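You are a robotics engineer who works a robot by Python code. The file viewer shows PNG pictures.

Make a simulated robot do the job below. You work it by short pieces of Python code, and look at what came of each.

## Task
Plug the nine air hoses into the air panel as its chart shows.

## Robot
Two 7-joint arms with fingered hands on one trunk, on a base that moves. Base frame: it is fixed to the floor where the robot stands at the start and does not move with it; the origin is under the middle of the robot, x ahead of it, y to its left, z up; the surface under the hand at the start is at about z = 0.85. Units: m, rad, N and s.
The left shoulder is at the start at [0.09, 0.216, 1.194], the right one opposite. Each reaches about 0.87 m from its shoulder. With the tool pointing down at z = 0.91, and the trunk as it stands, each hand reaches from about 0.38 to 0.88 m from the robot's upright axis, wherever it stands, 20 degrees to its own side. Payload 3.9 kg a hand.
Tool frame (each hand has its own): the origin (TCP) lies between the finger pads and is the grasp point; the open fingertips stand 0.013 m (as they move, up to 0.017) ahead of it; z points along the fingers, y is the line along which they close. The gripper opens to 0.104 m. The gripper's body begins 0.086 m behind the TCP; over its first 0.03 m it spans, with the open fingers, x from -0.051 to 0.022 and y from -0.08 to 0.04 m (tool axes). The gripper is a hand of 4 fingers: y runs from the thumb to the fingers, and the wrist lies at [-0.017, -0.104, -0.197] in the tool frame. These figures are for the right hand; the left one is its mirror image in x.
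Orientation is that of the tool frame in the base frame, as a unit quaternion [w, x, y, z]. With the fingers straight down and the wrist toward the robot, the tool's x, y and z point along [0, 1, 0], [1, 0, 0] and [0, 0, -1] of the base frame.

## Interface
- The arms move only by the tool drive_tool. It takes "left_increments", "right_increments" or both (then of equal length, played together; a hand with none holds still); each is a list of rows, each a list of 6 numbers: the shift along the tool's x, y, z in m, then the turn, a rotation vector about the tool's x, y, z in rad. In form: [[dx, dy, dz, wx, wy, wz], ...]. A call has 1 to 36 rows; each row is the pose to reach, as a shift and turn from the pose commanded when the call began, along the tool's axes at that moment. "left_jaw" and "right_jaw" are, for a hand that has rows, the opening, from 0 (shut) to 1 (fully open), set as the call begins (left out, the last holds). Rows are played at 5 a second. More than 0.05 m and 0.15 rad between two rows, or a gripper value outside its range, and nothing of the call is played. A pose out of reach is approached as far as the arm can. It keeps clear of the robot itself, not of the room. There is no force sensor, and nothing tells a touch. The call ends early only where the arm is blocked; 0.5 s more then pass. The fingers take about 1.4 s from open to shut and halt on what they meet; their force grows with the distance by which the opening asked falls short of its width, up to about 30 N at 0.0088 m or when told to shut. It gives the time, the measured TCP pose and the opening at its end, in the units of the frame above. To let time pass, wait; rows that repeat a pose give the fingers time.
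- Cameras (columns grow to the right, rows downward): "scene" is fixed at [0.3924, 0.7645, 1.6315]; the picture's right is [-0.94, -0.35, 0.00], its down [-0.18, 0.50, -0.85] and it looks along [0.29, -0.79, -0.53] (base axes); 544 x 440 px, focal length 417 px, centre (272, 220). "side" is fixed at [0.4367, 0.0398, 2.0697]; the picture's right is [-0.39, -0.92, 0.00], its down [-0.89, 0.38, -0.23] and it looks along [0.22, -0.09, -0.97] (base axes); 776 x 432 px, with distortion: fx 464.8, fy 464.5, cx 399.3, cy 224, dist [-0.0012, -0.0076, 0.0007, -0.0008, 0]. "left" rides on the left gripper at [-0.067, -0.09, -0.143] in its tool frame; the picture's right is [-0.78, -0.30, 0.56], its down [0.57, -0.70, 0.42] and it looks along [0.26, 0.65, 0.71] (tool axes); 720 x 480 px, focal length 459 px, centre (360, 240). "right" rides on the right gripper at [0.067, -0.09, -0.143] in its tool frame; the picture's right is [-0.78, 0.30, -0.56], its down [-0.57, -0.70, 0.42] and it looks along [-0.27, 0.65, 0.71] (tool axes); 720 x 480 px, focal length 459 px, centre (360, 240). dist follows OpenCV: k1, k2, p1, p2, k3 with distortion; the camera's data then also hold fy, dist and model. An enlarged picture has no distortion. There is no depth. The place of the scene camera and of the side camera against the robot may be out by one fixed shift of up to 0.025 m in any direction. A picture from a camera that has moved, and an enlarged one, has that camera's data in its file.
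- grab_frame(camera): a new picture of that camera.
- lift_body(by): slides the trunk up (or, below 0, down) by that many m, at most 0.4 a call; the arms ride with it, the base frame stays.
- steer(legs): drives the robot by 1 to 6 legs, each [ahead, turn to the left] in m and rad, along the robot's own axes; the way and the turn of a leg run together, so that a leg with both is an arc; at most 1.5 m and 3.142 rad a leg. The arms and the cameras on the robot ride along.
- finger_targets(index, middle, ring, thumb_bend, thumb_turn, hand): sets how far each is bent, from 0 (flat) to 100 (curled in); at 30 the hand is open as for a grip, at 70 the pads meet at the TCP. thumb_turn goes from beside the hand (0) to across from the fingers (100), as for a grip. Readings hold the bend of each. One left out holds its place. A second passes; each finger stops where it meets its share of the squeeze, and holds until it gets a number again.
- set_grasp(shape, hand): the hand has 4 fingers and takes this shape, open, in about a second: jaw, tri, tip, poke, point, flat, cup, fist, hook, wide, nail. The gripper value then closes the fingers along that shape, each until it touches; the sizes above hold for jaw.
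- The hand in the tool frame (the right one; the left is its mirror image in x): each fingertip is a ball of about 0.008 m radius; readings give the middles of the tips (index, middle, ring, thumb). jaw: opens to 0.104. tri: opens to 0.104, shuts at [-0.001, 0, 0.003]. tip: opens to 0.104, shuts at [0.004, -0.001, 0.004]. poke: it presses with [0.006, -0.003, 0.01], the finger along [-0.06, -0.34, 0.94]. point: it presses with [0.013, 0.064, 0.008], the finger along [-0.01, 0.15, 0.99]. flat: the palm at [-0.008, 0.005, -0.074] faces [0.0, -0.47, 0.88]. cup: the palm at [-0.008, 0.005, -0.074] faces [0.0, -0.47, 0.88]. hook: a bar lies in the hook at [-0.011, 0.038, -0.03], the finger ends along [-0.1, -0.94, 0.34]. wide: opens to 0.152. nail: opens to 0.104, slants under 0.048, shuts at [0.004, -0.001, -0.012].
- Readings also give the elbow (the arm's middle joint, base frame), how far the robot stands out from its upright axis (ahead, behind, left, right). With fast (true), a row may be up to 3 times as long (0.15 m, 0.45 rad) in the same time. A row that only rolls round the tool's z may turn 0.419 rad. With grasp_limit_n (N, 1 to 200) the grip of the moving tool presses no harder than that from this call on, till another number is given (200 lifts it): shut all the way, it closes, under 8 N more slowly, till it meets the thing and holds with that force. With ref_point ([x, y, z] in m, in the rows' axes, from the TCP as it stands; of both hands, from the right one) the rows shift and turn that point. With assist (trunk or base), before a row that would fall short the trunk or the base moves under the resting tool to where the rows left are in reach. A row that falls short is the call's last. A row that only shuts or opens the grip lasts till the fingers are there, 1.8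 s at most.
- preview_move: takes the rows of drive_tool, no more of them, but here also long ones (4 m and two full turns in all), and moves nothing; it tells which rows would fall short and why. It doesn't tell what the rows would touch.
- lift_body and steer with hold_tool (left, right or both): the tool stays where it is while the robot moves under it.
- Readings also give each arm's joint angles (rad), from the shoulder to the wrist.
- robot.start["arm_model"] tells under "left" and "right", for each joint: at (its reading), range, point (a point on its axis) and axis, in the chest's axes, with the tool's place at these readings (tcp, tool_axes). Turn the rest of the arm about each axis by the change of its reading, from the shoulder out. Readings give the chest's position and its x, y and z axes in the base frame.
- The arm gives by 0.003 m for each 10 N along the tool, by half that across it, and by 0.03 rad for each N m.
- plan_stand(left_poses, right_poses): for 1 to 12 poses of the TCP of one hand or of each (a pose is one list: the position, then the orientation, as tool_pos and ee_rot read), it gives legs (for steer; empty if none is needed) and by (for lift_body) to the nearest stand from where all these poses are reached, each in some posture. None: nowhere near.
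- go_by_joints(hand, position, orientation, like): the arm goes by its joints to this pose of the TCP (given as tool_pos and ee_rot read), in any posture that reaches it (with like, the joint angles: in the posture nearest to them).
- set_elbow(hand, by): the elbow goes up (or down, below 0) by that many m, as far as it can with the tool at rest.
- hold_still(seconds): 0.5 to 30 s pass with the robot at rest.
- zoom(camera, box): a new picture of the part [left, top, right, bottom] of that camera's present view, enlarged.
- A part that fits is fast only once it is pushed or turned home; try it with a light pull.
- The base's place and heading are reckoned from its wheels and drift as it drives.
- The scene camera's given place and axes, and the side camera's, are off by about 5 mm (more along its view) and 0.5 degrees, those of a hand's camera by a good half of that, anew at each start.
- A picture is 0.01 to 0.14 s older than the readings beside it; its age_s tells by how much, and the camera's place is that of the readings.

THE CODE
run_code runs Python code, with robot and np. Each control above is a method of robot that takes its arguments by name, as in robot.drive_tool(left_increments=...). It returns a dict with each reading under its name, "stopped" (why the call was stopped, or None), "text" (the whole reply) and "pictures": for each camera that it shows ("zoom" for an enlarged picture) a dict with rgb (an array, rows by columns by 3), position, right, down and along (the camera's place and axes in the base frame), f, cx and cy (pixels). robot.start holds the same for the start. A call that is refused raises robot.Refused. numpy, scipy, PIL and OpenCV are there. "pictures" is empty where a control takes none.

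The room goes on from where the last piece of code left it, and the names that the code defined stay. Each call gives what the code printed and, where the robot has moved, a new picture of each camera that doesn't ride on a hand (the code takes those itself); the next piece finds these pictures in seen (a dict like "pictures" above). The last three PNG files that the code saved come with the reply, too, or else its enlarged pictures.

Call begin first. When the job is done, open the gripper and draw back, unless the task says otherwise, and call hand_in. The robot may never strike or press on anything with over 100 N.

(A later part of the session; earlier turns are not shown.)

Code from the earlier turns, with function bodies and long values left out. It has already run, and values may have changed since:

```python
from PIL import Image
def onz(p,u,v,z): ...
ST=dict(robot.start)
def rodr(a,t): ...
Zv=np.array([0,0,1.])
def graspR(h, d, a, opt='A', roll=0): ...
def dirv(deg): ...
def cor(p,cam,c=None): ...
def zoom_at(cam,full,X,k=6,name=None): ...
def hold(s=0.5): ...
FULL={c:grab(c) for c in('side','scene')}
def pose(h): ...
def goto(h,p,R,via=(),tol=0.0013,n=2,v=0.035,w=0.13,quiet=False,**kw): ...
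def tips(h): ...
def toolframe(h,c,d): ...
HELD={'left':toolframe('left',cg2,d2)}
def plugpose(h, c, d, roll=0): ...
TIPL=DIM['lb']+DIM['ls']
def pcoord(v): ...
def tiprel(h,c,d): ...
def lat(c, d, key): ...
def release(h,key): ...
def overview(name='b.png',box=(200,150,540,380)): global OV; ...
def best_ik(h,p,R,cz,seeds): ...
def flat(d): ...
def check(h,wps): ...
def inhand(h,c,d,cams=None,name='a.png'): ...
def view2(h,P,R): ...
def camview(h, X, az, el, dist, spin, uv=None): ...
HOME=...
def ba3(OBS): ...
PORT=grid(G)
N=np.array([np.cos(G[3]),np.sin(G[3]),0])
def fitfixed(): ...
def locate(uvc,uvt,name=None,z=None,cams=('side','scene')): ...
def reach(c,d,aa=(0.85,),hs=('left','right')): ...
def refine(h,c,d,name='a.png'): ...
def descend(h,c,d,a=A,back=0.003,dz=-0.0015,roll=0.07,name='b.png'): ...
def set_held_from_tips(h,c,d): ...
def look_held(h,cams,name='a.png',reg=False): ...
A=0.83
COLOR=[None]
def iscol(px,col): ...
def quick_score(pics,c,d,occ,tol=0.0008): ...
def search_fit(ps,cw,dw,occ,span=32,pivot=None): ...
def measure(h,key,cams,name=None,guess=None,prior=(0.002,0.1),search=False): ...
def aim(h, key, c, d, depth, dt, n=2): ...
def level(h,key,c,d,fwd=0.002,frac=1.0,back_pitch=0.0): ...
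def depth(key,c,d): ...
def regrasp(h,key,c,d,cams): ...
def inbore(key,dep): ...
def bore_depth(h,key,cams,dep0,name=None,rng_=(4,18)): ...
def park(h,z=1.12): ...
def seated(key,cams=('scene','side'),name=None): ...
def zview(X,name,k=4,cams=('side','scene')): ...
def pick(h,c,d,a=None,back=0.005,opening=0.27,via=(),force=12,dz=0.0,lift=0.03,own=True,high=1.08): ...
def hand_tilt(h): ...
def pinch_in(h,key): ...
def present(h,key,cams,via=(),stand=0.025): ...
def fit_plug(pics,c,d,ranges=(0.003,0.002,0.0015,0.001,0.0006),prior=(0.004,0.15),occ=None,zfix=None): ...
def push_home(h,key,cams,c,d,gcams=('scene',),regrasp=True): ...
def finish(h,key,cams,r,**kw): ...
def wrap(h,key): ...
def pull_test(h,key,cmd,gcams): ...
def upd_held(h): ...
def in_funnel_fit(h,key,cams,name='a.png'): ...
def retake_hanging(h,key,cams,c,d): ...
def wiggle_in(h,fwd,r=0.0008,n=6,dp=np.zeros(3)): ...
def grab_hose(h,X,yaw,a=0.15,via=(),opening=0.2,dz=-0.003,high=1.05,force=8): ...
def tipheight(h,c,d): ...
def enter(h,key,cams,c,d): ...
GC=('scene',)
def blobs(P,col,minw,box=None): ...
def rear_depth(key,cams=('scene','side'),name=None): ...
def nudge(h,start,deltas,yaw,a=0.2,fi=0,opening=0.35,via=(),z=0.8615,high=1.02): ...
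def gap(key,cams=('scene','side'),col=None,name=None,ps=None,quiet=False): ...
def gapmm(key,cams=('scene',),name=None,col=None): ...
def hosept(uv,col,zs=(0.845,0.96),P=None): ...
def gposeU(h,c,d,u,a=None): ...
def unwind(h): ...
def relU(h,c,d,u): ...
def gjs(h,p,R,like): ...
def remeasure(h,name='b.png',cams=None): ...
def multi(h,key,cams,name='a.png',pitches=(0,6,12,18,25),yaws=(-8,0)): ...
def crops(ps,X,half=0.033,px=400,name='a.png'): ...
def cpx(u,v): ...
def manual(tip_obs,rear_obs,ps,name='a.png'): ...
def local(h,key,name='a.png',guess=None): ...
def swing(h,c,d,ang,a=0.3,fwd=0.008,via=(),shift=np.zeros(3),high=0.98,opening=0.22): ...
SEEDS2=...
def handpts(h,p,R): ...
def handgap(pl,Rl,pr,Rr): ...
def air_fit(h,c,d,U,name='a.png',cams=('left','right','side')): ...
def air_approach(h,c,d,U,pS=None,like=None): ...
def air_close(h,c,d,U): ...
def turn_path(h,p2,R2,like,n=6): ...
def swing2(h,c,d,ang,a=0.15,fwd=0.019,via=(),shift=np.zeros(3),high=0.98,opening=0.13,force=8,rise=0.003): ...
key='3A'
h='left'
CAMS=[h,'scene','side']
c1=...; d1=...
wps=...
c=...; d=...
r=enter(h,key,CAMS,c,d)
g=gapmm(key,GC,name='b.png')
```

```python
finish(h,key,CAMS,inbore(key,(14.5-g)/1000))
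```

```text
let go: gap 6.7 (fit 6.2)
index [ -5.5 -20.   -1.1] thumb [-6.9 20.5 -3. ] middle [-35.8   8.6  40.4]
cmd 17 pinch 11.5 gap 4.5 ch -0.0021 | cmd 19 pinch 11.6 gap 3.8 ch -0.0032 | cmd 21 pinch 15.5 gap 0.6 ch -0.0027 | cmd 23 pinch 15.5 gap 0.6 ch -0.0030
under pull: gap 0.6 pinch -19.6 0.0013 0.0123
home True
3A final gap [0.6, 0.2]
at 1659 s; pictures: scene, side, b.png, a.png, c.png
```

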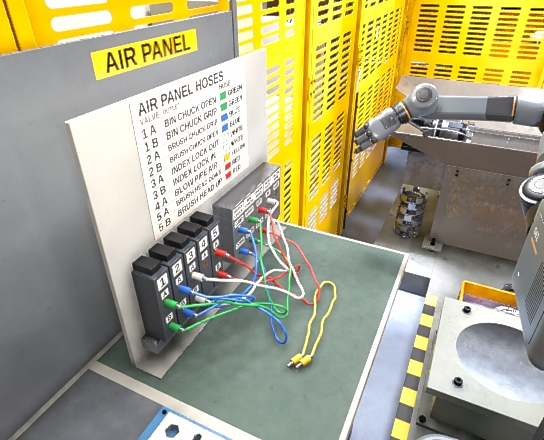

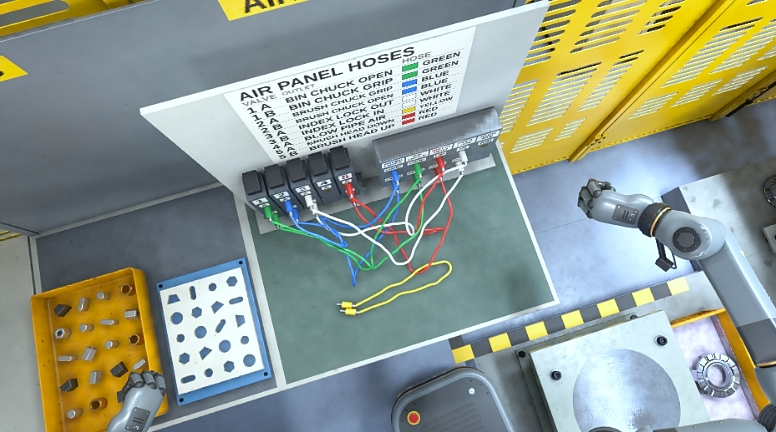

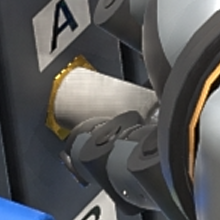

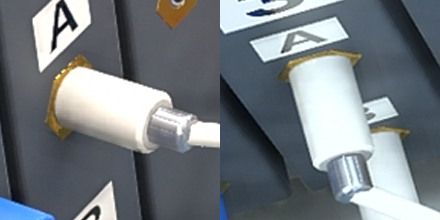

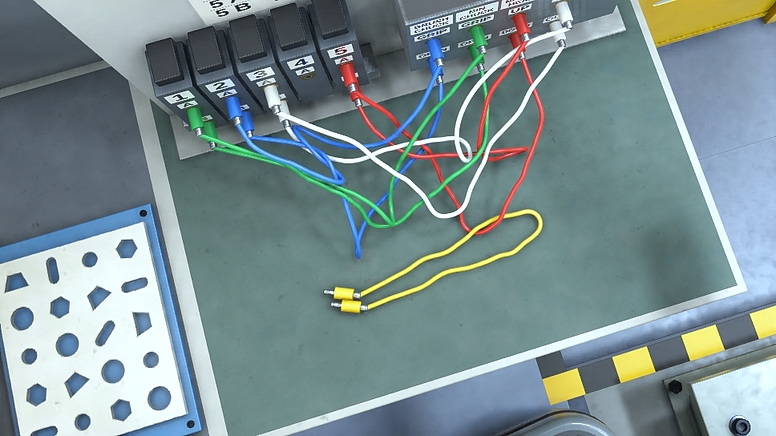

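```python
zview(onz(OV,490,228,0.857),'a.png',6); zview(onz(OV,360,295,0.857),'b.png',6)
COLOR[0]='yellow'
cY1,dY1=locate((344,294),(324,292)); cY2,dY2=locate((351,306),(331,305),'c.png')
```

```text
plug [0.5643 0.1413 0.8581] yaw 61 pitch 1 [(31, 0.1), (45, 0.1)]
plug [0.5451 0.1386 0.8587] yaw 59 pitch 4 [(52, 0.0), (32, 0.0)]
at 1659 s; pictures: a.png, b.png, c.png
```

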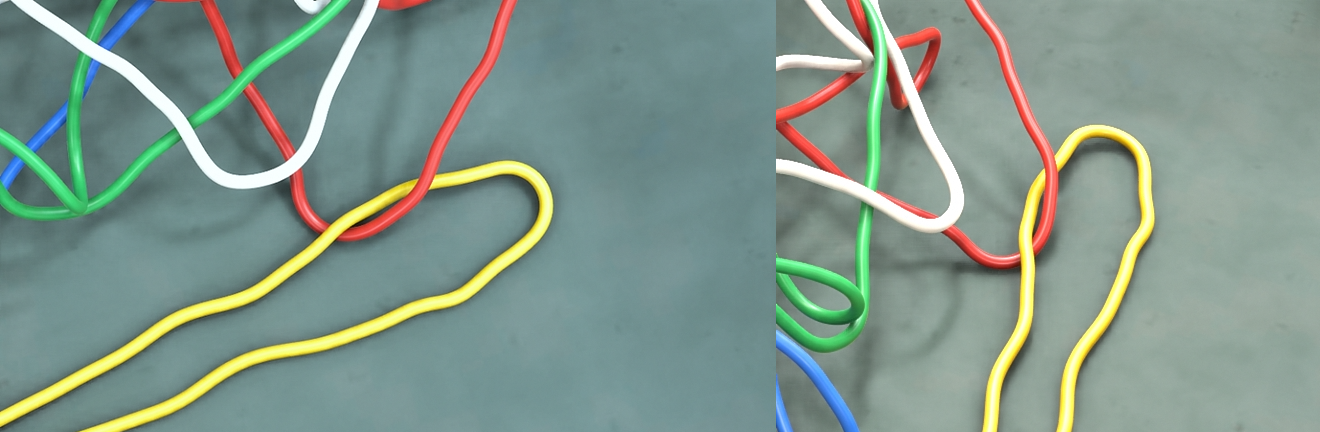

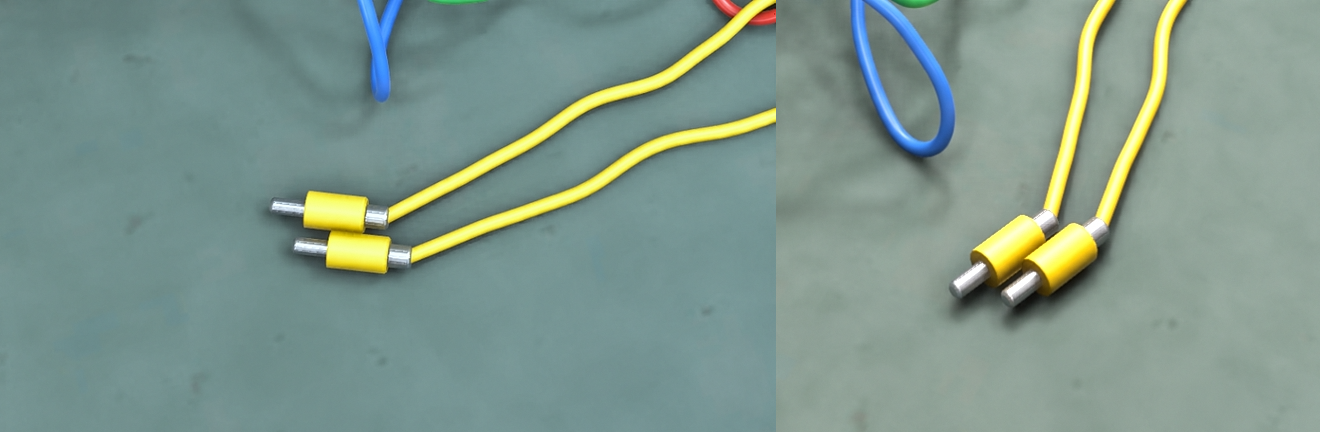

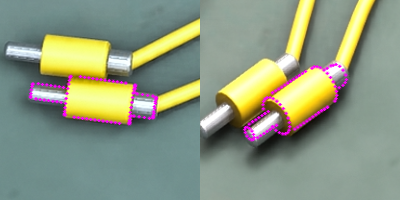

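```python
h='left'; print(ST['left_joint angles'])
if gjs(h,np.array([0.56,0.30,1.10]),graspR(h,dirv(50),0.2,'B'),[1.0,1.6,-1.2,1.9,0.5,-0.4,0.9]):
    print(swing2(h,cY1,dY1,5,a=0.1,fwd=0.0245,shift=np.array([0.042,0.012,0]),opening=0.11,high=1.02))
    p,R=pose(h); goto(h,*HOME[h],via=[(p+Zv*0.1+np.array([-0.03,0.03,0]),R)],n=0,quiet=True); overview('a.png')
```

```text
[1.689, 2.061, -2.009, 1.52, -0.428, 0.588, 1.031]
gjs [ 1.49  1.8  -1.27  2.11  1.76 -0.93 -0.06] xmax 0.665 zmin 1.079 y 0.3 0.58
left gj None [0.5597, 0.2989, 1.1] [1.51, 1.796, -1.288, 2.119, 1.754, -0.925, -0.052]
index [ 24.9 -13.5   2.4] thumb [25.9 15.3  1.5] middle [33.5 11.1 51.8]
index [23.7 -5.3  0.9] thumb [27.8 11.7  0.8] middle [33.9 10.1 57.9]
True
at 1679 s; pictures: scene, side, b.png, a.png
```

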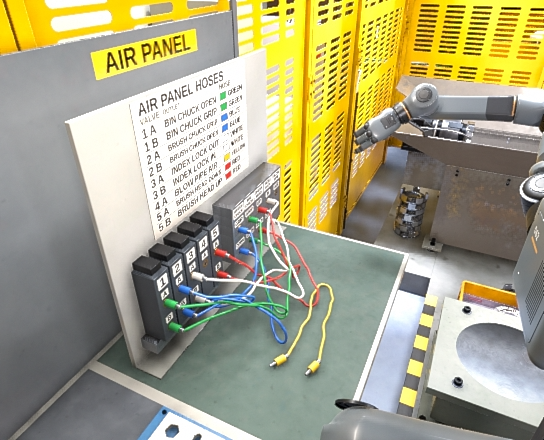

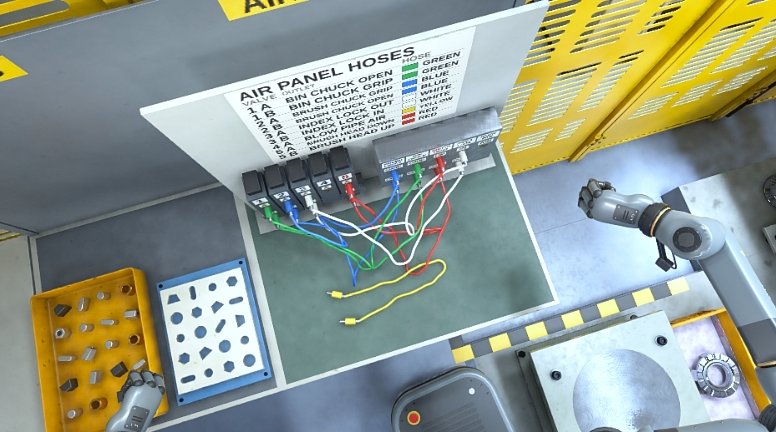

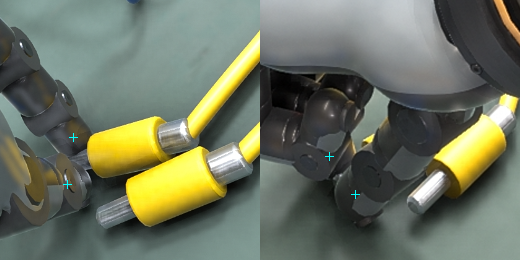

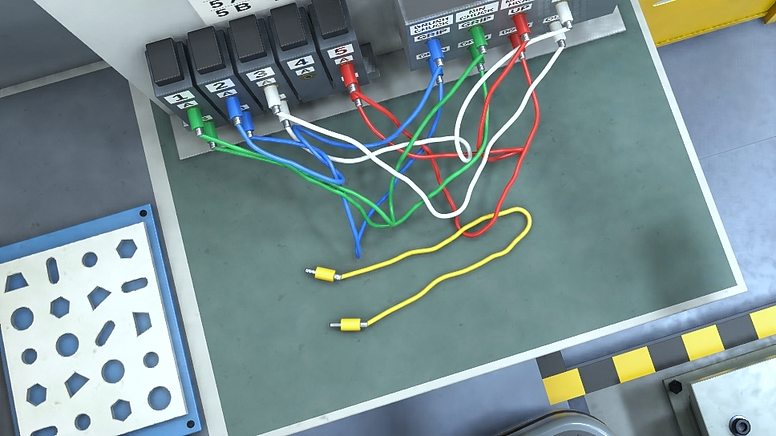

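```python
h='right'; key='AIR'; CAMS=[h,'scene','side']
c,d=locate((351,325),(331,325),'c.png'); c[2]=min(c[2],0.859); reach(c,d,(A,),('right',))
if gjs(h,np.array([0.52,-0.10,1.12]),graspR(h,dirv(45),A,'B'),[1.0,1.0,-0.8,1.7,1.9,-1.2,-1.6]):
    if pick(h,c,d,back=0.006,high=1.02):
        c1,d1=remeasure(h)
```

```text
plug [0.5221 0.1483 0.8582] yaw 68 pitch 1 [(43, 0.0), (61, 0.0)]
   right 0.83 (np.float64(0.71), array([ 0.8,  0.3, -0.7,  1.4,  1.8, -1.2, -2. ]))
gjs [ 0.88  1.28 -0.41  2.02  2.29 -1.18 -1.74] xmax 0.698 zmin 1.116 y -0.45 -0.1
unsafe
at 1679 s; pictures: c.png
```

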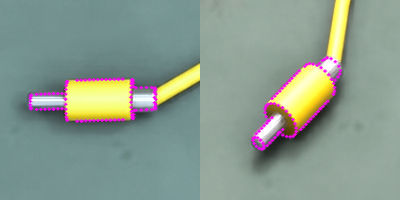

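```python
if gjs(h,np.array([0.50,-0.42,1.15]),graspR(h,dirv(0),A,'B'),[1.1,2.0,-0.9,2.05,2.2,-0.8,-1.4]):
    if pick(h,c,d,back=0.006,high=1.02,via=[(np.array([0.51,-0.10,1.13]),graspR(h,dirv(45),A,'B'))]):
        c1,d1=remeasure(h)
```

```text
gjs [ 1.2   2.23 -1.08  1.94  2.81 -0.95 -2.03] xmax 0.599 zmin 1.147 y -0.62 -0.42
right gj None [0.4991, -0.4195, 1.1511] [1.243, 2.236, -1.11, 1.944, 2.794, -0.946, -2.025]
own cam: shift [-1.7  0.9  1. ] dyaw -3.4 [(54, 0.0)]
index [-4.3 17.8 10. ] thumb [ -5.  -17.9   7.4] middle [-31.8  -9.1  51.7]
index [-5.1 14.4  1.8] thumb [ -4.3 -13.6   4. ] middle [-37.3  -8.2  49.7]
held: shift [-1.1 -0.5  0.5] turn 2.6 [(26, 0.5), (24, 0.0), (30, 0.1)] 0.0129
index [-4.7 12.9  1.3] thumb [ -2.7 -15.    3.6] middle [-37.4 -10.2  51.7]
held [0.5205 0.1497 0.8878] yaw 70 pitch 1 [(31, 0.3), (18, 0.1), (37, 0.1)] 0.0129 tilt 0.19
index [-4.  13.3  1.4] thumb [ -3.8 -14.7   3.6] middle [-38.1  -7.6  51.9]
at 1697 s; pictures: scene, side, a.png, b.png
```

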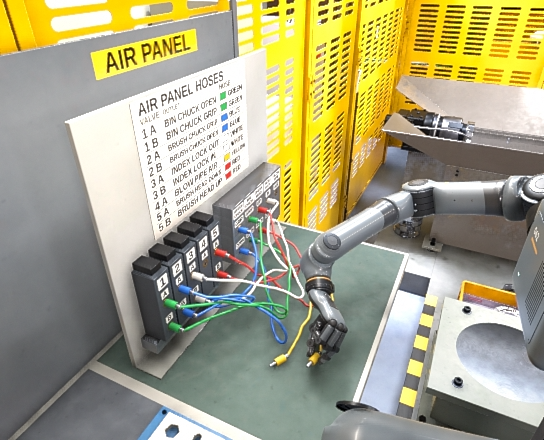

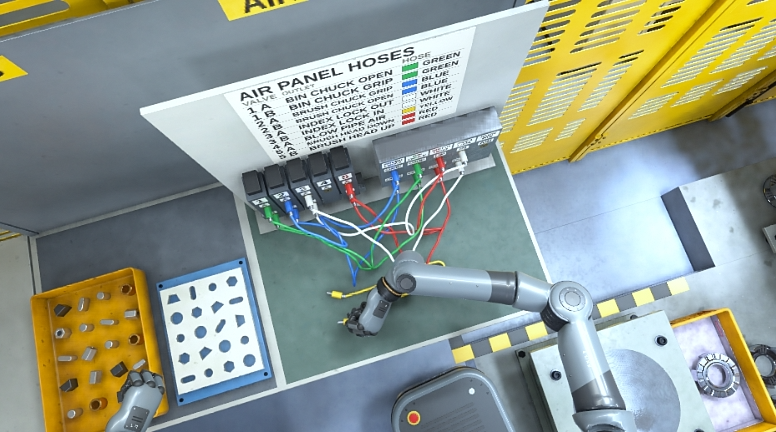

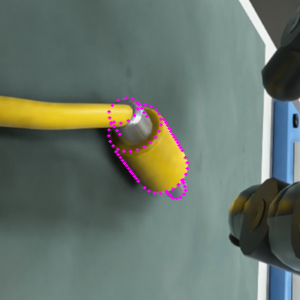

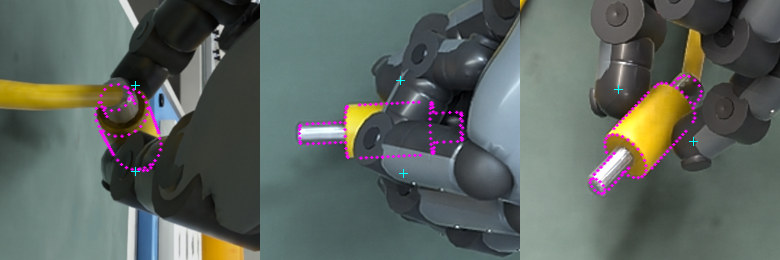

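```python
HELD[h]=toolframe(h,c1,d1)
wps=[plugpose(h,np.array([0.51,0.07,0.99]),dirv(60)),plugpose(h,np.array([0.52,-0.08,1.08]),dirv(35)),plugpose(h,np.array([0.56,-0.22,1.08]),dirv(15)),plugpose(h,np.array([0.63,-0.31,1.06]),dirv(0))]
if check(h,wps):
    goto(h,*wps[-1],via=wps[:-1],v=0.014,w=0.08,n=0); hold(0.5); overview('a.png'); c1,d1=remeasure(h)
    z=cor(zoom_at('scene',FULL['scene'],np.array([0.6,-0.12,0.94]),3.5),'scene'); Image.fromarray(z['rgb']).save('c.png')
```

```text
right at [ 0.6249 -0.3129  1.065 ] err 4.1mm 0.005rad q [1.031, 1.791, -1.0, 1.951, 2.468, -0.431, -1.583]
held [ 0.6295 -0.3127  1.0577] yaw 4 pitch -3 [(36, 1.0), (27, 0.2), (15, 0.1)] 0.0112 tilt 0.81
index [-4.3 13.3  1.4] thumb [ -5.9 -14.3   2.3] middle [-41.9  -5.4  50.2]
at 1708 s; pictures: scene, side, a.png, b.png, c.png
```

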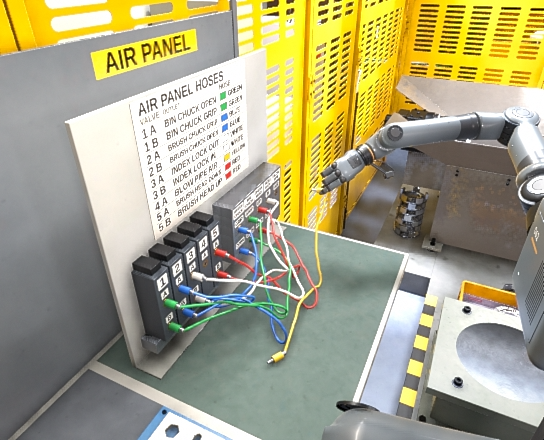

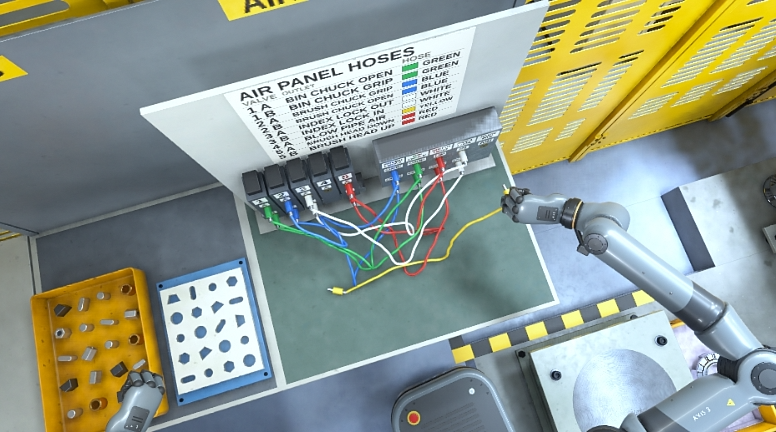

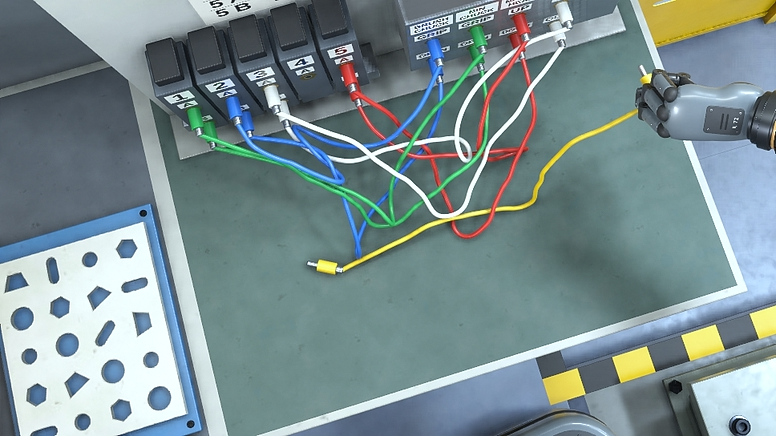

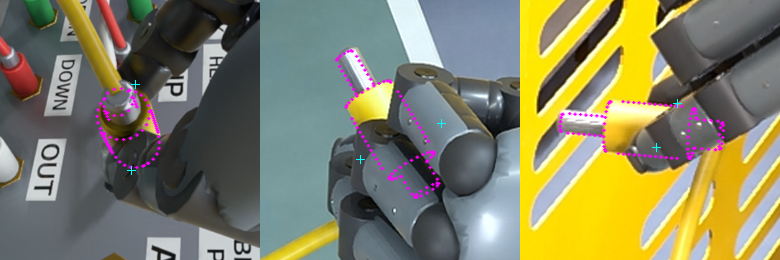

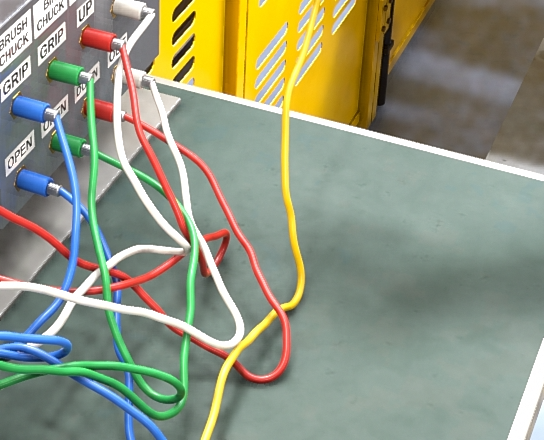

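```python
HELD[h]=toolframe(h,c1,d1)
r=present(h,key,CAMS); overview('c.png'); print(hand_tilt(h))
```

```text
AIR tip [-24.1  -0.4   0.3] ang [ 0.3 -0.3] dev [ 0.3  0.2 -1. ] [(38, 0.3), (18, 0.1), (16, 0.1)] w 0.0105 S
index [-4.6 13.2  2.3] thumb [ -6.3 -14.5   3.3] middle [-42.5  -5.2  51. ]
0.8595066082680346
at 1712 s; pictures: scene, side, a.png, c.png
```

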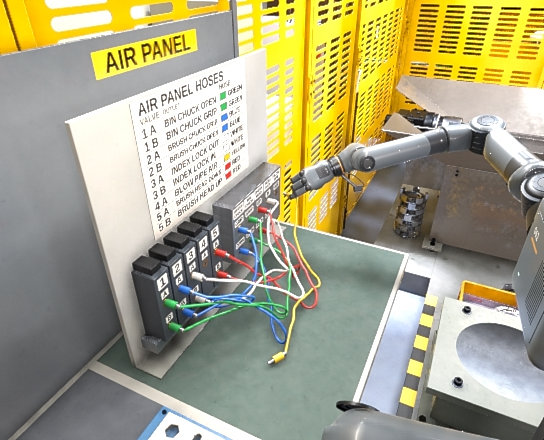

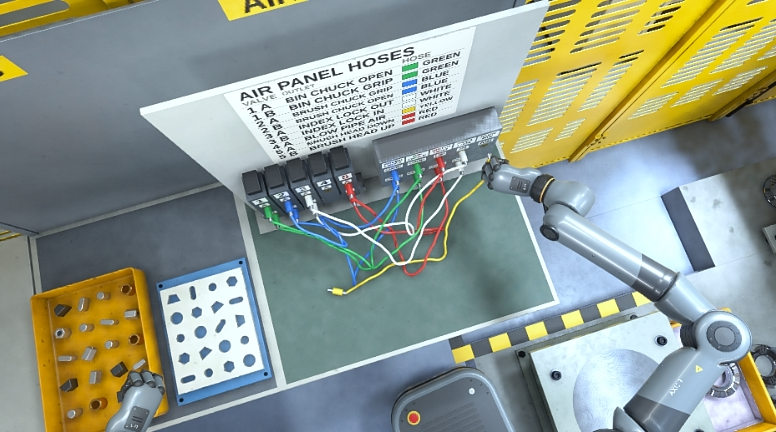

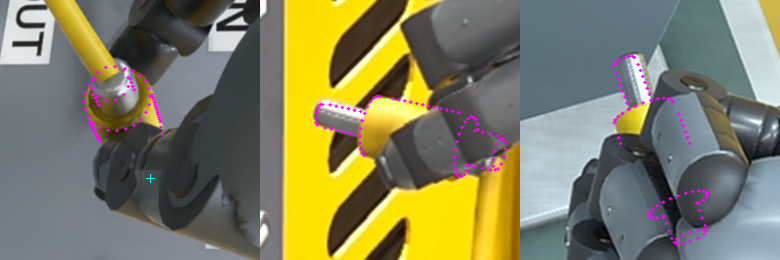

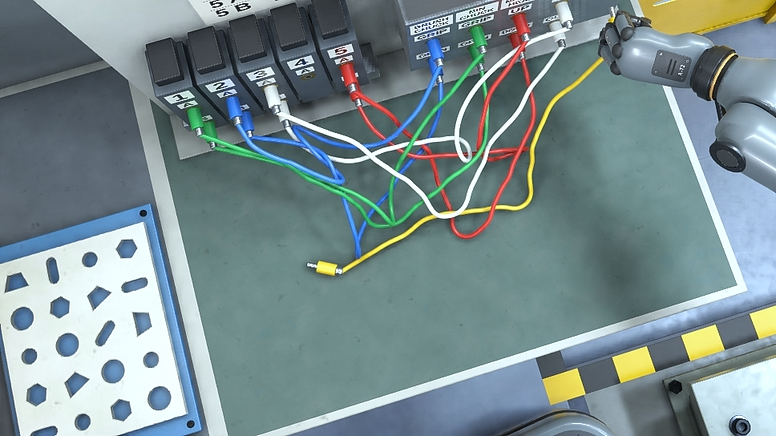

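```python
r=enter(h,key,CAMS,*r); print(r,hand_tilt(h))
gap(key,name='b.png'); print(pcoord(tips(h)[[0,3]].mean(0)-PORT[key])*1000)
```

```text
AIR tip [-10.3  -1.6   0.9] ang [-2.9  0.8] dev [-1.  -0.7  1.7] [(36, 1.0), (11, 0.2), (21, 0.2)] w 0.0105 
AIR tip [-2.4  0.2  0.2] ang [-1.5  0.7] dev [-0.   0.2 -0.6] [(34, 1.7), (12, 0.1), (20, 0.2)] w 0.0105 
AIR tip [ 4.4  1.  -0.5] ang [-0.2  1.4] dev [-0.5  1.3 -0.2] [(36, 0.8), (22, 0.2), (14, 0.1)] w 0.0122 
  gap 10.2 tips 1.8 -0.0011
AIR tip [7.4 1.  0.6] ang [-1.   3.1] dev [ 0.4  0.  -0.6] [(35, 0.8), (16, 0.2), (15, 0.1)] w 0.0118 
  gap 7.0 tips 3.8 -0.0007
(array([ 0.7553, -0.3216,  1.0196]), array([ 0.9902, -0.1291,  0.0534])) 0.8667750369997671
AIR gap [('scene', [5.8, 6.4, 7.0, 7.0, 7.2, 7.4, 8.0, 8.0, 13.8]), ('side', [7.2, 7.4])]
[-24.1422   0.7358   2.6413]
at 1717 s; pictures: scene, side, a.png, b.png
```

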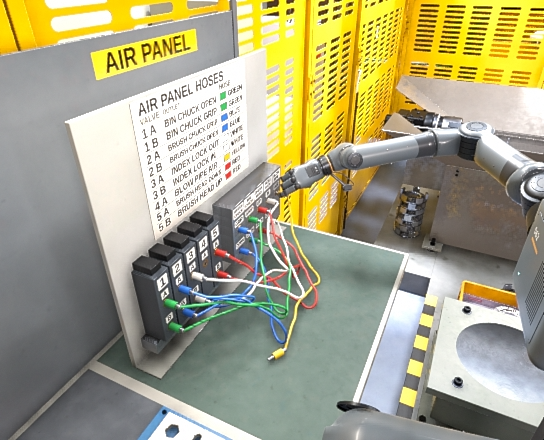

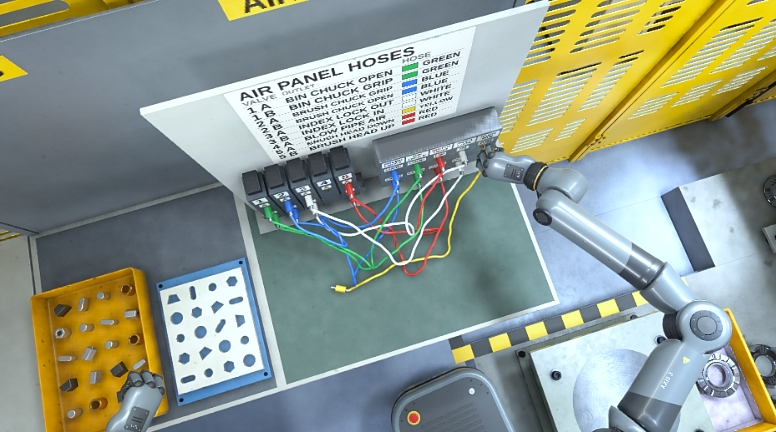

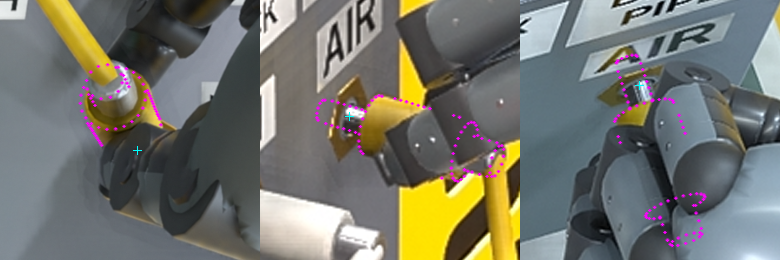

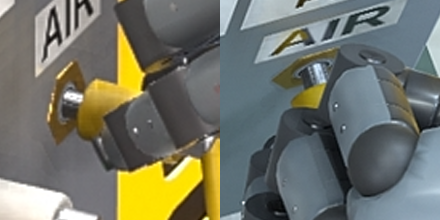

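```python
ok=push_home(h,key,CAMS,*inbore(key,0.0074)); print(ok)
gap(key,name='a.png')
```

```text
let go: gap 7.0 (fit 7.1)
index [-6.7 20.7  0. ] thumb [ -6.8 -18.3  -3.5] middle [-35.6  -8.   40.6]
cmd 17 pinch 12.0 gap 4.4 ch -0.0028 | cmd 19 pinch 16.1 gap -1.4 ch -0.0024 | cmd 21 pinch 16.2 gap -1.4 ch -0.0010
under pull: gap 0.3 pinch -20.1 0.0009 0.0104
True
AIR gap [('scene', [-2.2, -2.0, -1.8, -1.4, -1.4, 0.6, 0.8, 1.0, 1.2]), ('side', [-1.0, -0.4, 0.0, 0.4, 0.4, 0.4])]
at 1728 s; pictures: scene, side, b.png, a.png
```

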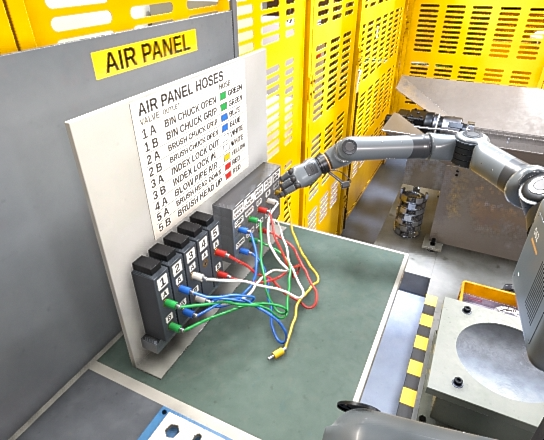

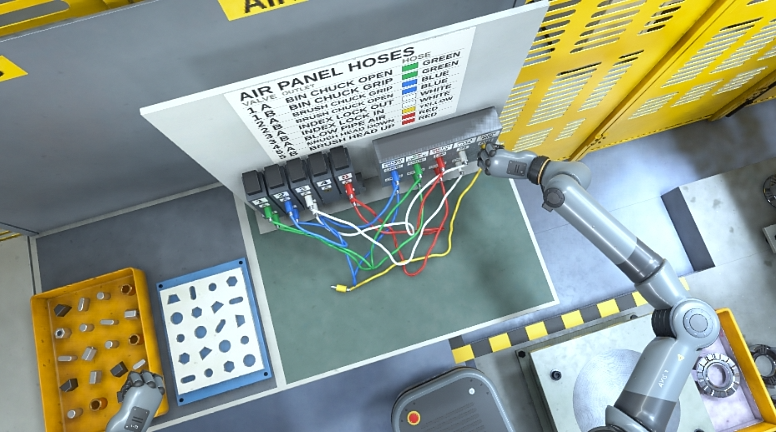

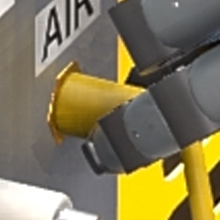

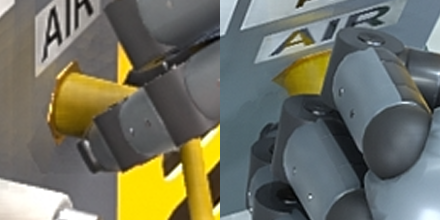

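```python
wrap(h,key)
zview(np.array([0.60,-0.10,0.89]),'b.png',5)
```

```text
right at [ 0.5545 -0.4473  1.1509] err 5.3mm 0.002rad q [1.161, 2.164, -1.026, 2.046, 2.238, -0.614, -1.288]
AIR final gap [5.4, 4.8]
at 1734 s; pictures: scene, side, a.png, c.png, b.png
```

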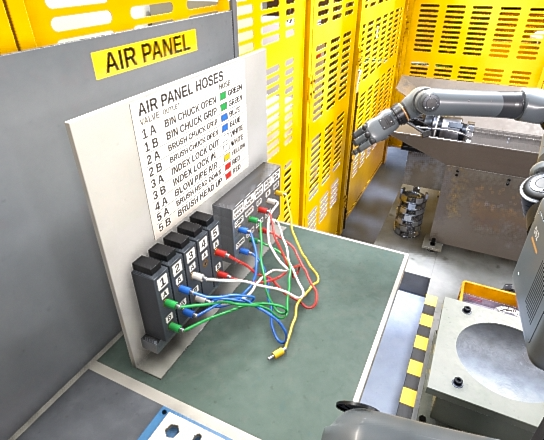

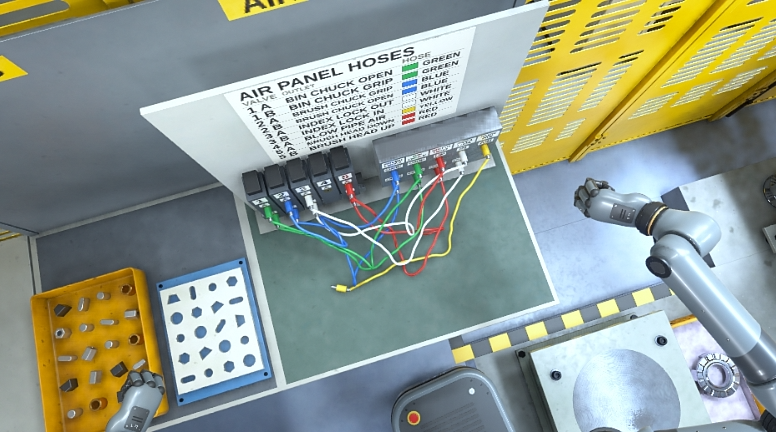

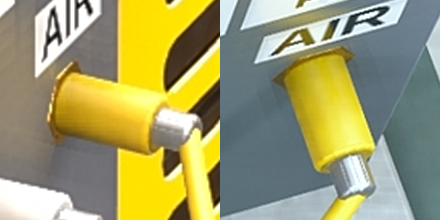

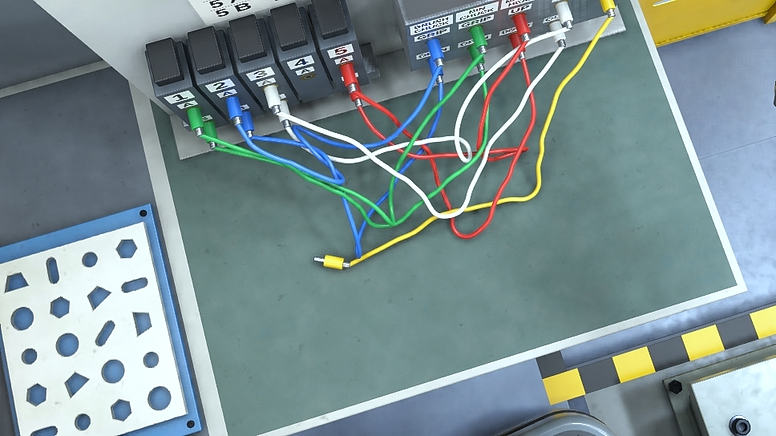

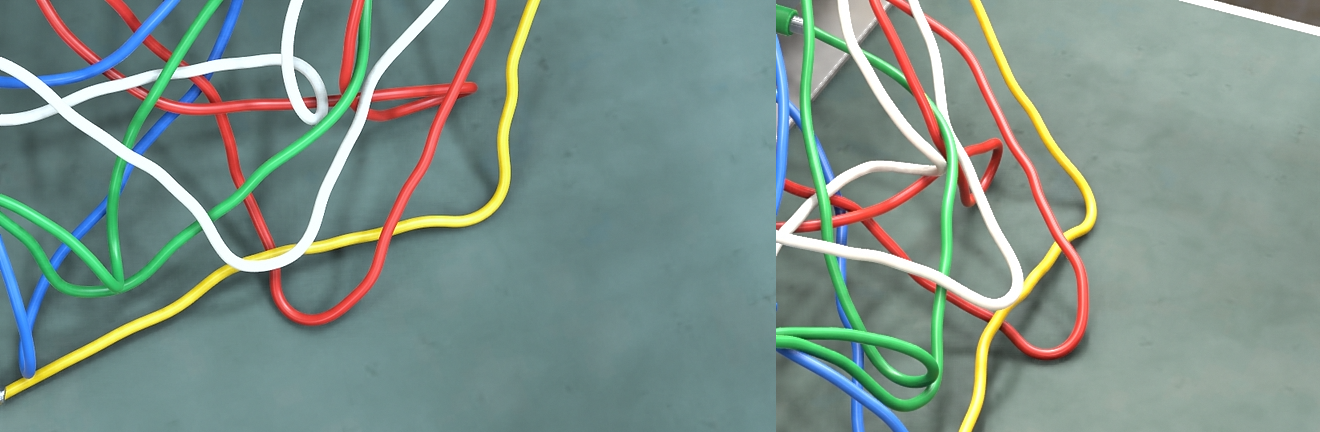

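```python
for uv in [(415,224),(440,221),(465,220),(488,211),(501,190),(504,160),(510,110),(515,60),(340,241),(200,292),(120,334)]:
    print(uv,hosept(uv,'yellow',zs=(0.848,0.97)))
for uv in [(395,215),(420,170),(370,275),(315,320)]: print('R2',uv,hosept(uv,'red',zs=(0.848,0.95)))
zview(np.array([0.60,-0.10,0.89]),'b.png',5)
```

```text
(415, 224) [(array([ 0.5966, -0.1167,  0.8535]), 12.0), (array([ 0.5884, -0.1087,  0.9175]), 10.5)]
(440, 221) [(array([ 0.5924, -0.1294,  0.856 ]), 12.5), (array([ 0.5871, -0.1236,  0.8985]), 13.0)]
(465, 220) [(array([ 0.5865, -0.1405,  0.8655]), 35.5)]
(488, 211) [(array([ 0.5881, -0.1565,  0.8485]), 1.5), (array([ 0.5866, -0.1544,  0.8615]), 7.0)]
(501, 190) [(array([ 0.5944, -0.1659,  0.8595]), 16.0)]
(504, 160) [(array([ 0.6072, -0.1724,  0.87  ]), 11.5)]
(510, 110) [(array([ 0.6283, -0.1837,  0.886 ]), 14.0)]
(515, 60) [(array([ 0.6487, -0.194 ,  0.904 ]), 13.0)]
(340, 241) [(array([ 0.6028, -0.0752,  0.8625]), 23.0), (array([ 0.5891, -0.0657,  0.9645]), 9.5)]
(200, 292) [(array([0.6033, 0.0047, 0.89  ]), 49.5)]
(120, 334) [(array([0.6046, 0.0515, 0.852 ]), 8.5), (array([0.5961, 0.0509, 0.9155]), 75.0)]
R2 (395, 215) [(array([ 0.6012, -0.1052,  0.884 ]), 8.5)]
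R2 (420, 170) [(array([ 0.6168, -0.1261,  0.891 ]), 10.0)]
R2 (370, 275) [(array([ 0.5781, -0.081 ,  0.878 ]), 14.5)]
R2 (315, 320) [(array([ 0.5678, -0.0451,  0.8775]), 60.0)]
at 1734 s; pictures: b.png
```

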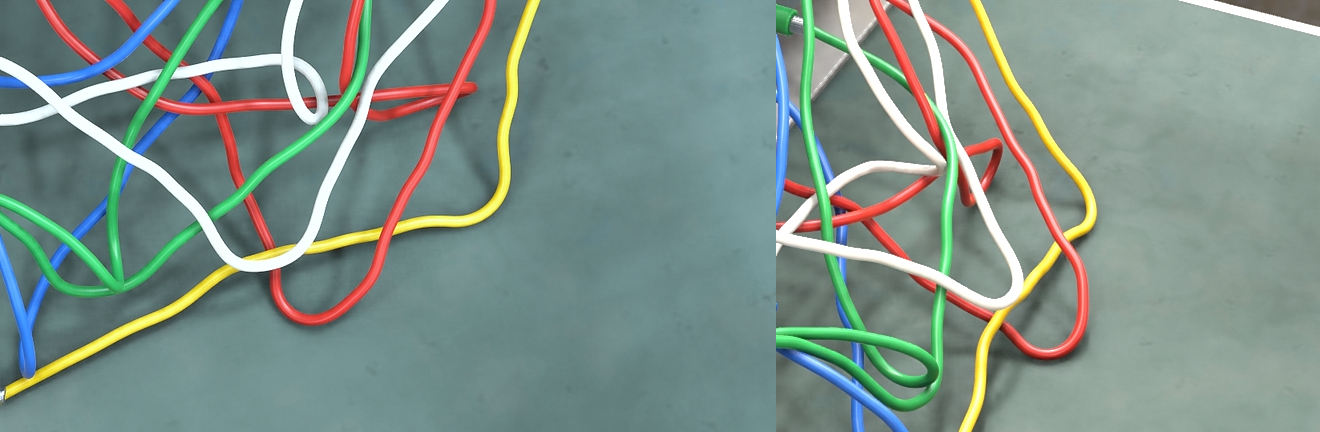

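```python
h='right'; X=np.array([0.605,-0.1715,0.8685])
if grab_hose(h,X,-32,a=0.35,opening=0.2,dz=-0.002,force=12,high=1.03,via=[(np.array([0.56,-0.28,1.08]),graspR(h,dirv(-30),0.5,'B'))]):
    p,R=pose(h); goto(h,p+np.array([-0.02,-0.09,0.035]),R,via=[(p+np.array([-0.005,-0.015,0.015]),R)],v=0.008,n=0); hold(0.5)
    z=cor(zoom_at('scene',FULL['scene'],np.array([0.6,-0.1,0.89]),3.5),'scene'); Image.fromarray(z['rgb']).save('b.png'); overview('c.png')
```

```text
0.0002 [[0.0072, 0.0046, 0.0043], [-0.0107, -0.0028, -0.0526], [-0.0298, -0.0068, -0.0597], [0.0001, -0.0108, 0.0038]]
right at [ 0.588  -0.265   0.9069] err 1.1mm 0.003rad q [0.742, 1.545, -1.096, 2.124, 0.787, -0.482, 0.372]
at 1747 s; pictures: scene, side, a.png, b.png, c.png
```

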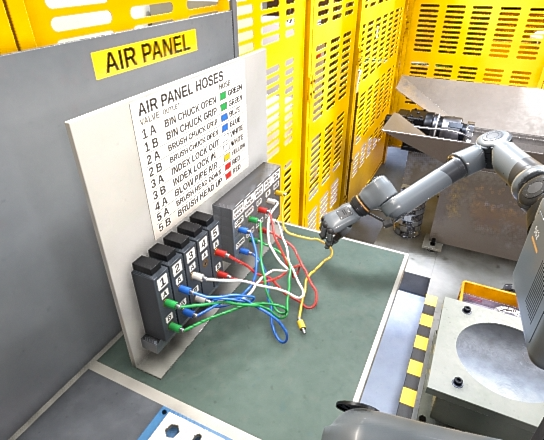

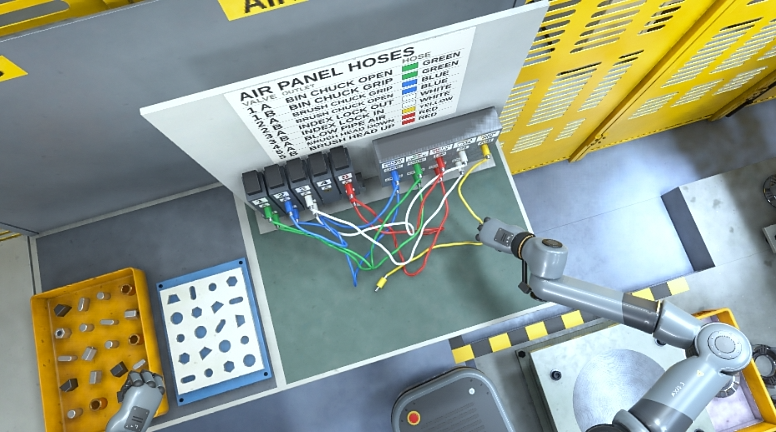

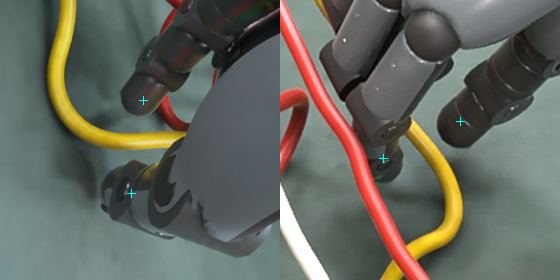

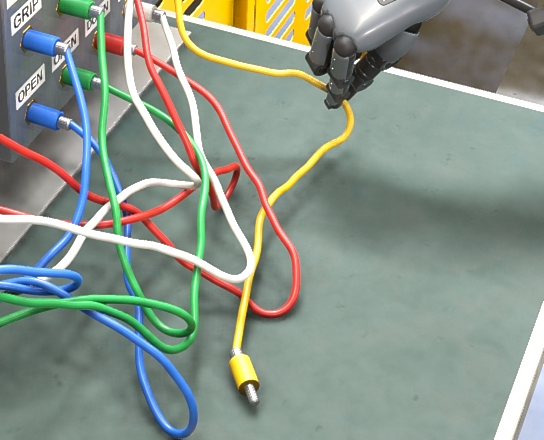

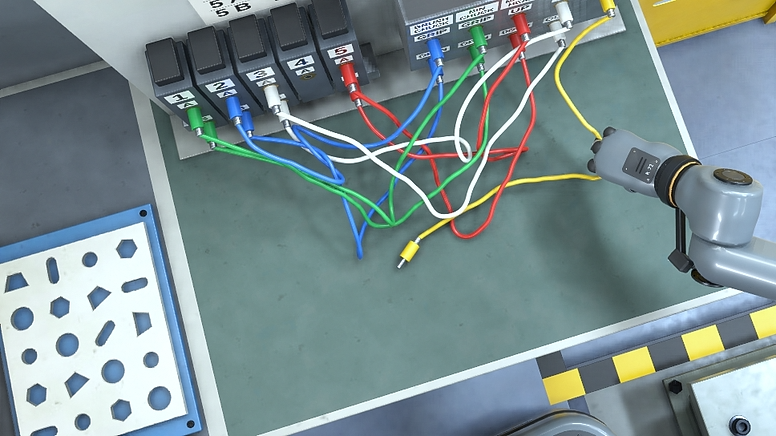

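```python
p,R=pose(h); p2=np.array([0.585,-0.425,0.93])
if check(h,[(p2,R)]):
    goto(h,p2,R,v=0.008,n=0); hold(0.5)
    z=cor(zoom_at('scene',FULL['scene'],np.array([0.6,-0.17,0.89]),3.5),'scene'); Image.fromarray(z['rgb']).save('b.png'); overview('c.png')
```

```text
right at [ 0.5831 -0.4253  0.9312] err 2.3mm 0.002rad q [0.824, 1.798, -1.115, 1.927, 1.871, -0.367, -0.642]
at 1752 s; pictures: scene, side, b.png, c.png
```

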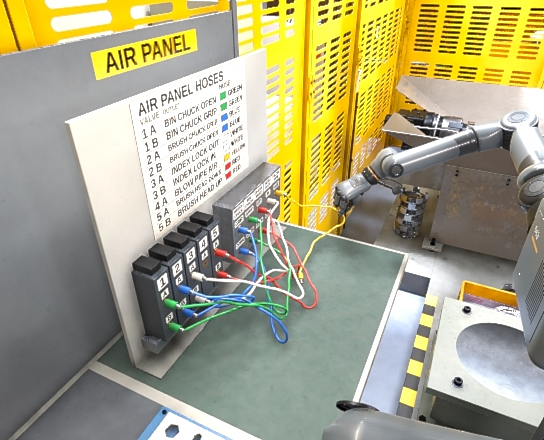

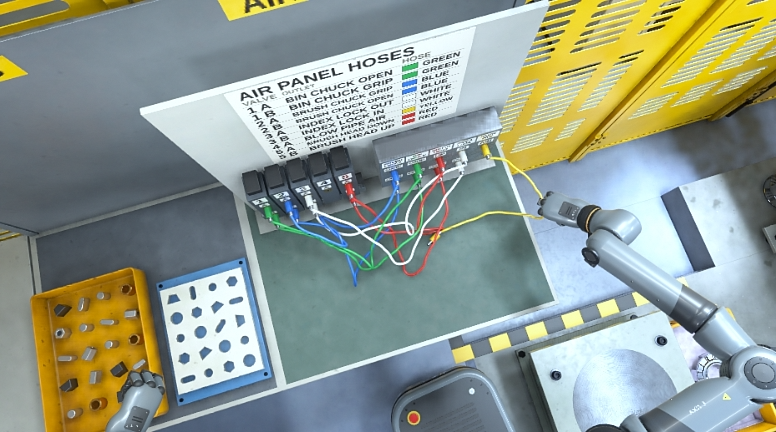

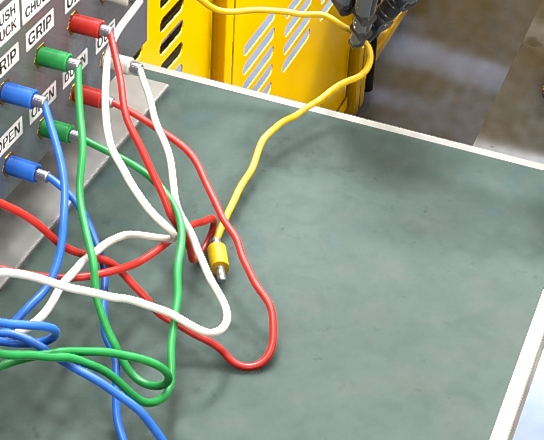

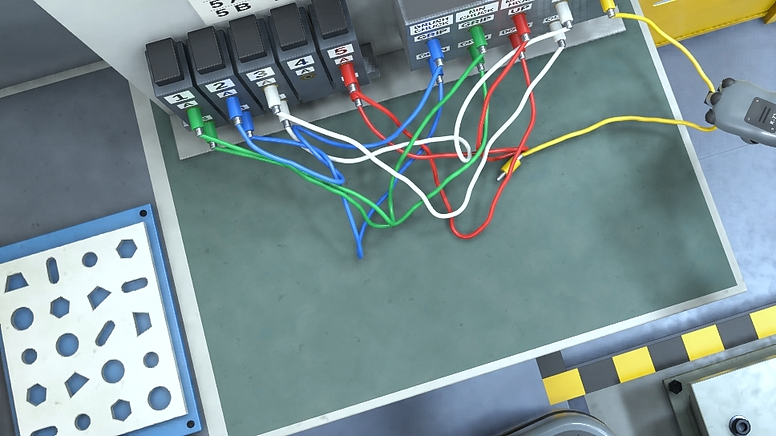

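```python
p,R=pose(h); Q=rodr(Zv,0.35)
wps=[(np.array([0.565,-0.465,0.97]),rodr(Zv,0.2)@R),(np.array([0.555,-0.44,1.07]),Q@R),(np.array([0.57,-0.37,1.16]),Q@R)]
if check(h,wps):
    goto(h,*wps[-1],via=wps[:-1],v=0.008,w=0.05,n=0); hold(1.0)
    z=cor(zoom_at('scene',FULL['scene'],np.array([0.58,-0.28,1.0]),3),'scene'); Image.fromarray(z['rgb']).save('b.png'); overview('c.png')
```

```text
right at [ 0.572  -0.371   1.1576] err 3.3mm 0.006rad q [1.049, 1.82, -0.717, 1.775, 2.283, -1.051, -0.925]
at 1762 s; pictures: scene, side, b.png, c.png
```

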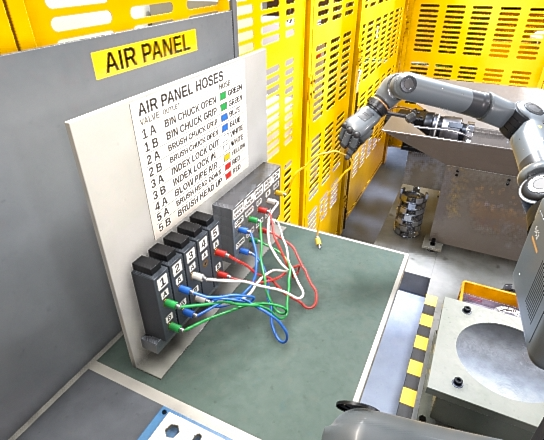

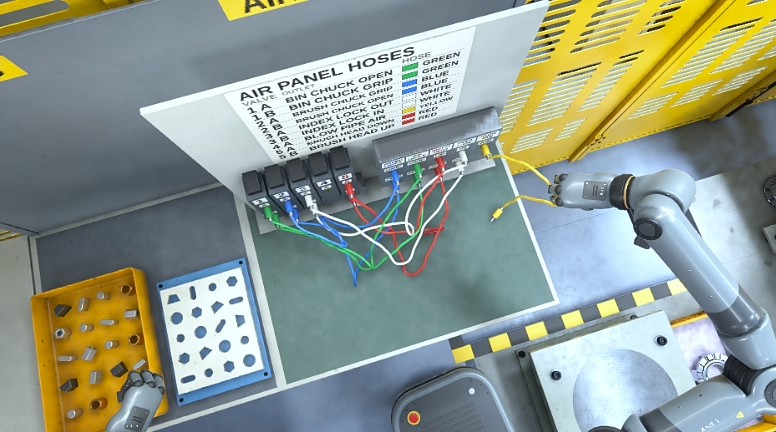

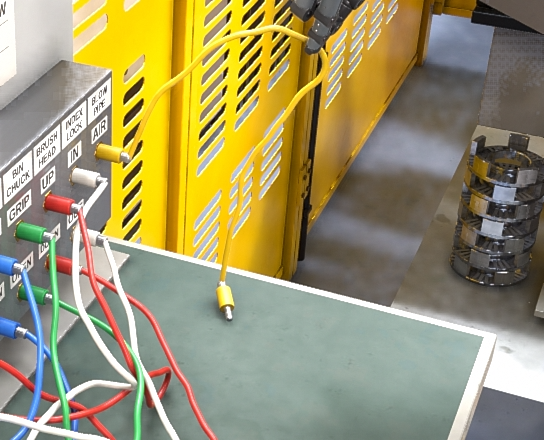

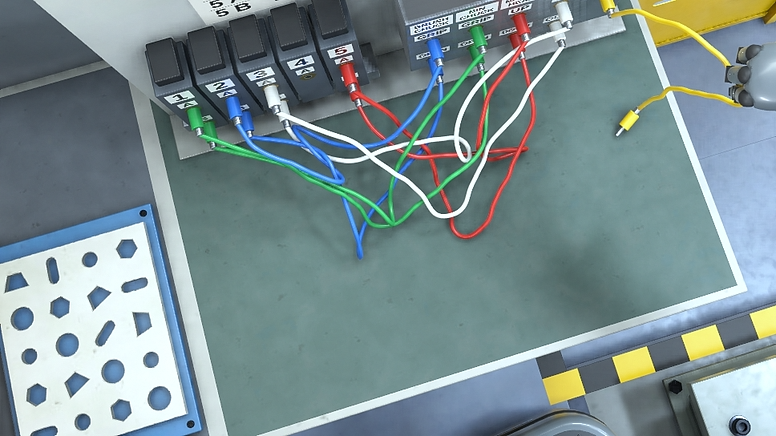

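```python
p,R=pose(h); Q=rodr(Zv,0.45)
wps=[(np.array([0.57,-0.33,1.19]),rodr(Zv,0.2)@R),(np.array([0.575,-0.30,1.205]),Q@R)]
if check(h,wps):
    goto(h,*wps[-1],via=wps[:-1],v=0.005,w=0.04,n=0); hold(6.0)
    z=cor(zoom_at('scene',FULL['scene'],np.array([0.58,-0.28,1.02]),3),'scene'); Image.fromarray(z['rgb']).save('b.png'); overview('c.png'); ZZ=z
for ua in (90,120,150,180):
    print(ua,best_ik('left',*gposeU('left',np.array([0.57,-0.25,0.9]),-Zv,dirv(ua)),1.15,SEEDS2))
```

```text
right at [ 0.5733 -0.2988  1.206 ] err 2.4mm 0.005rad q [1.318, 1.545, -0.754, 1.548, 2.37, -1.421, -1.155]
90 (np.float64(0.57), array([ 1. ,  0.2, -1.2,  1.5,  0.3, -1.1,  2.1]))
120 (np.float64(0.43), array([ 1.9,  0. , -1.8,  1.1, -2. ,  1.1, -0.3]))
150 (np.float64(0.08), array([ 1.9, -0.3, -1.8,  0.6, -1.8,  1.4, -0.2]))
180 None
at 1773 s; pictures: scene, side, b.png, c.png
```

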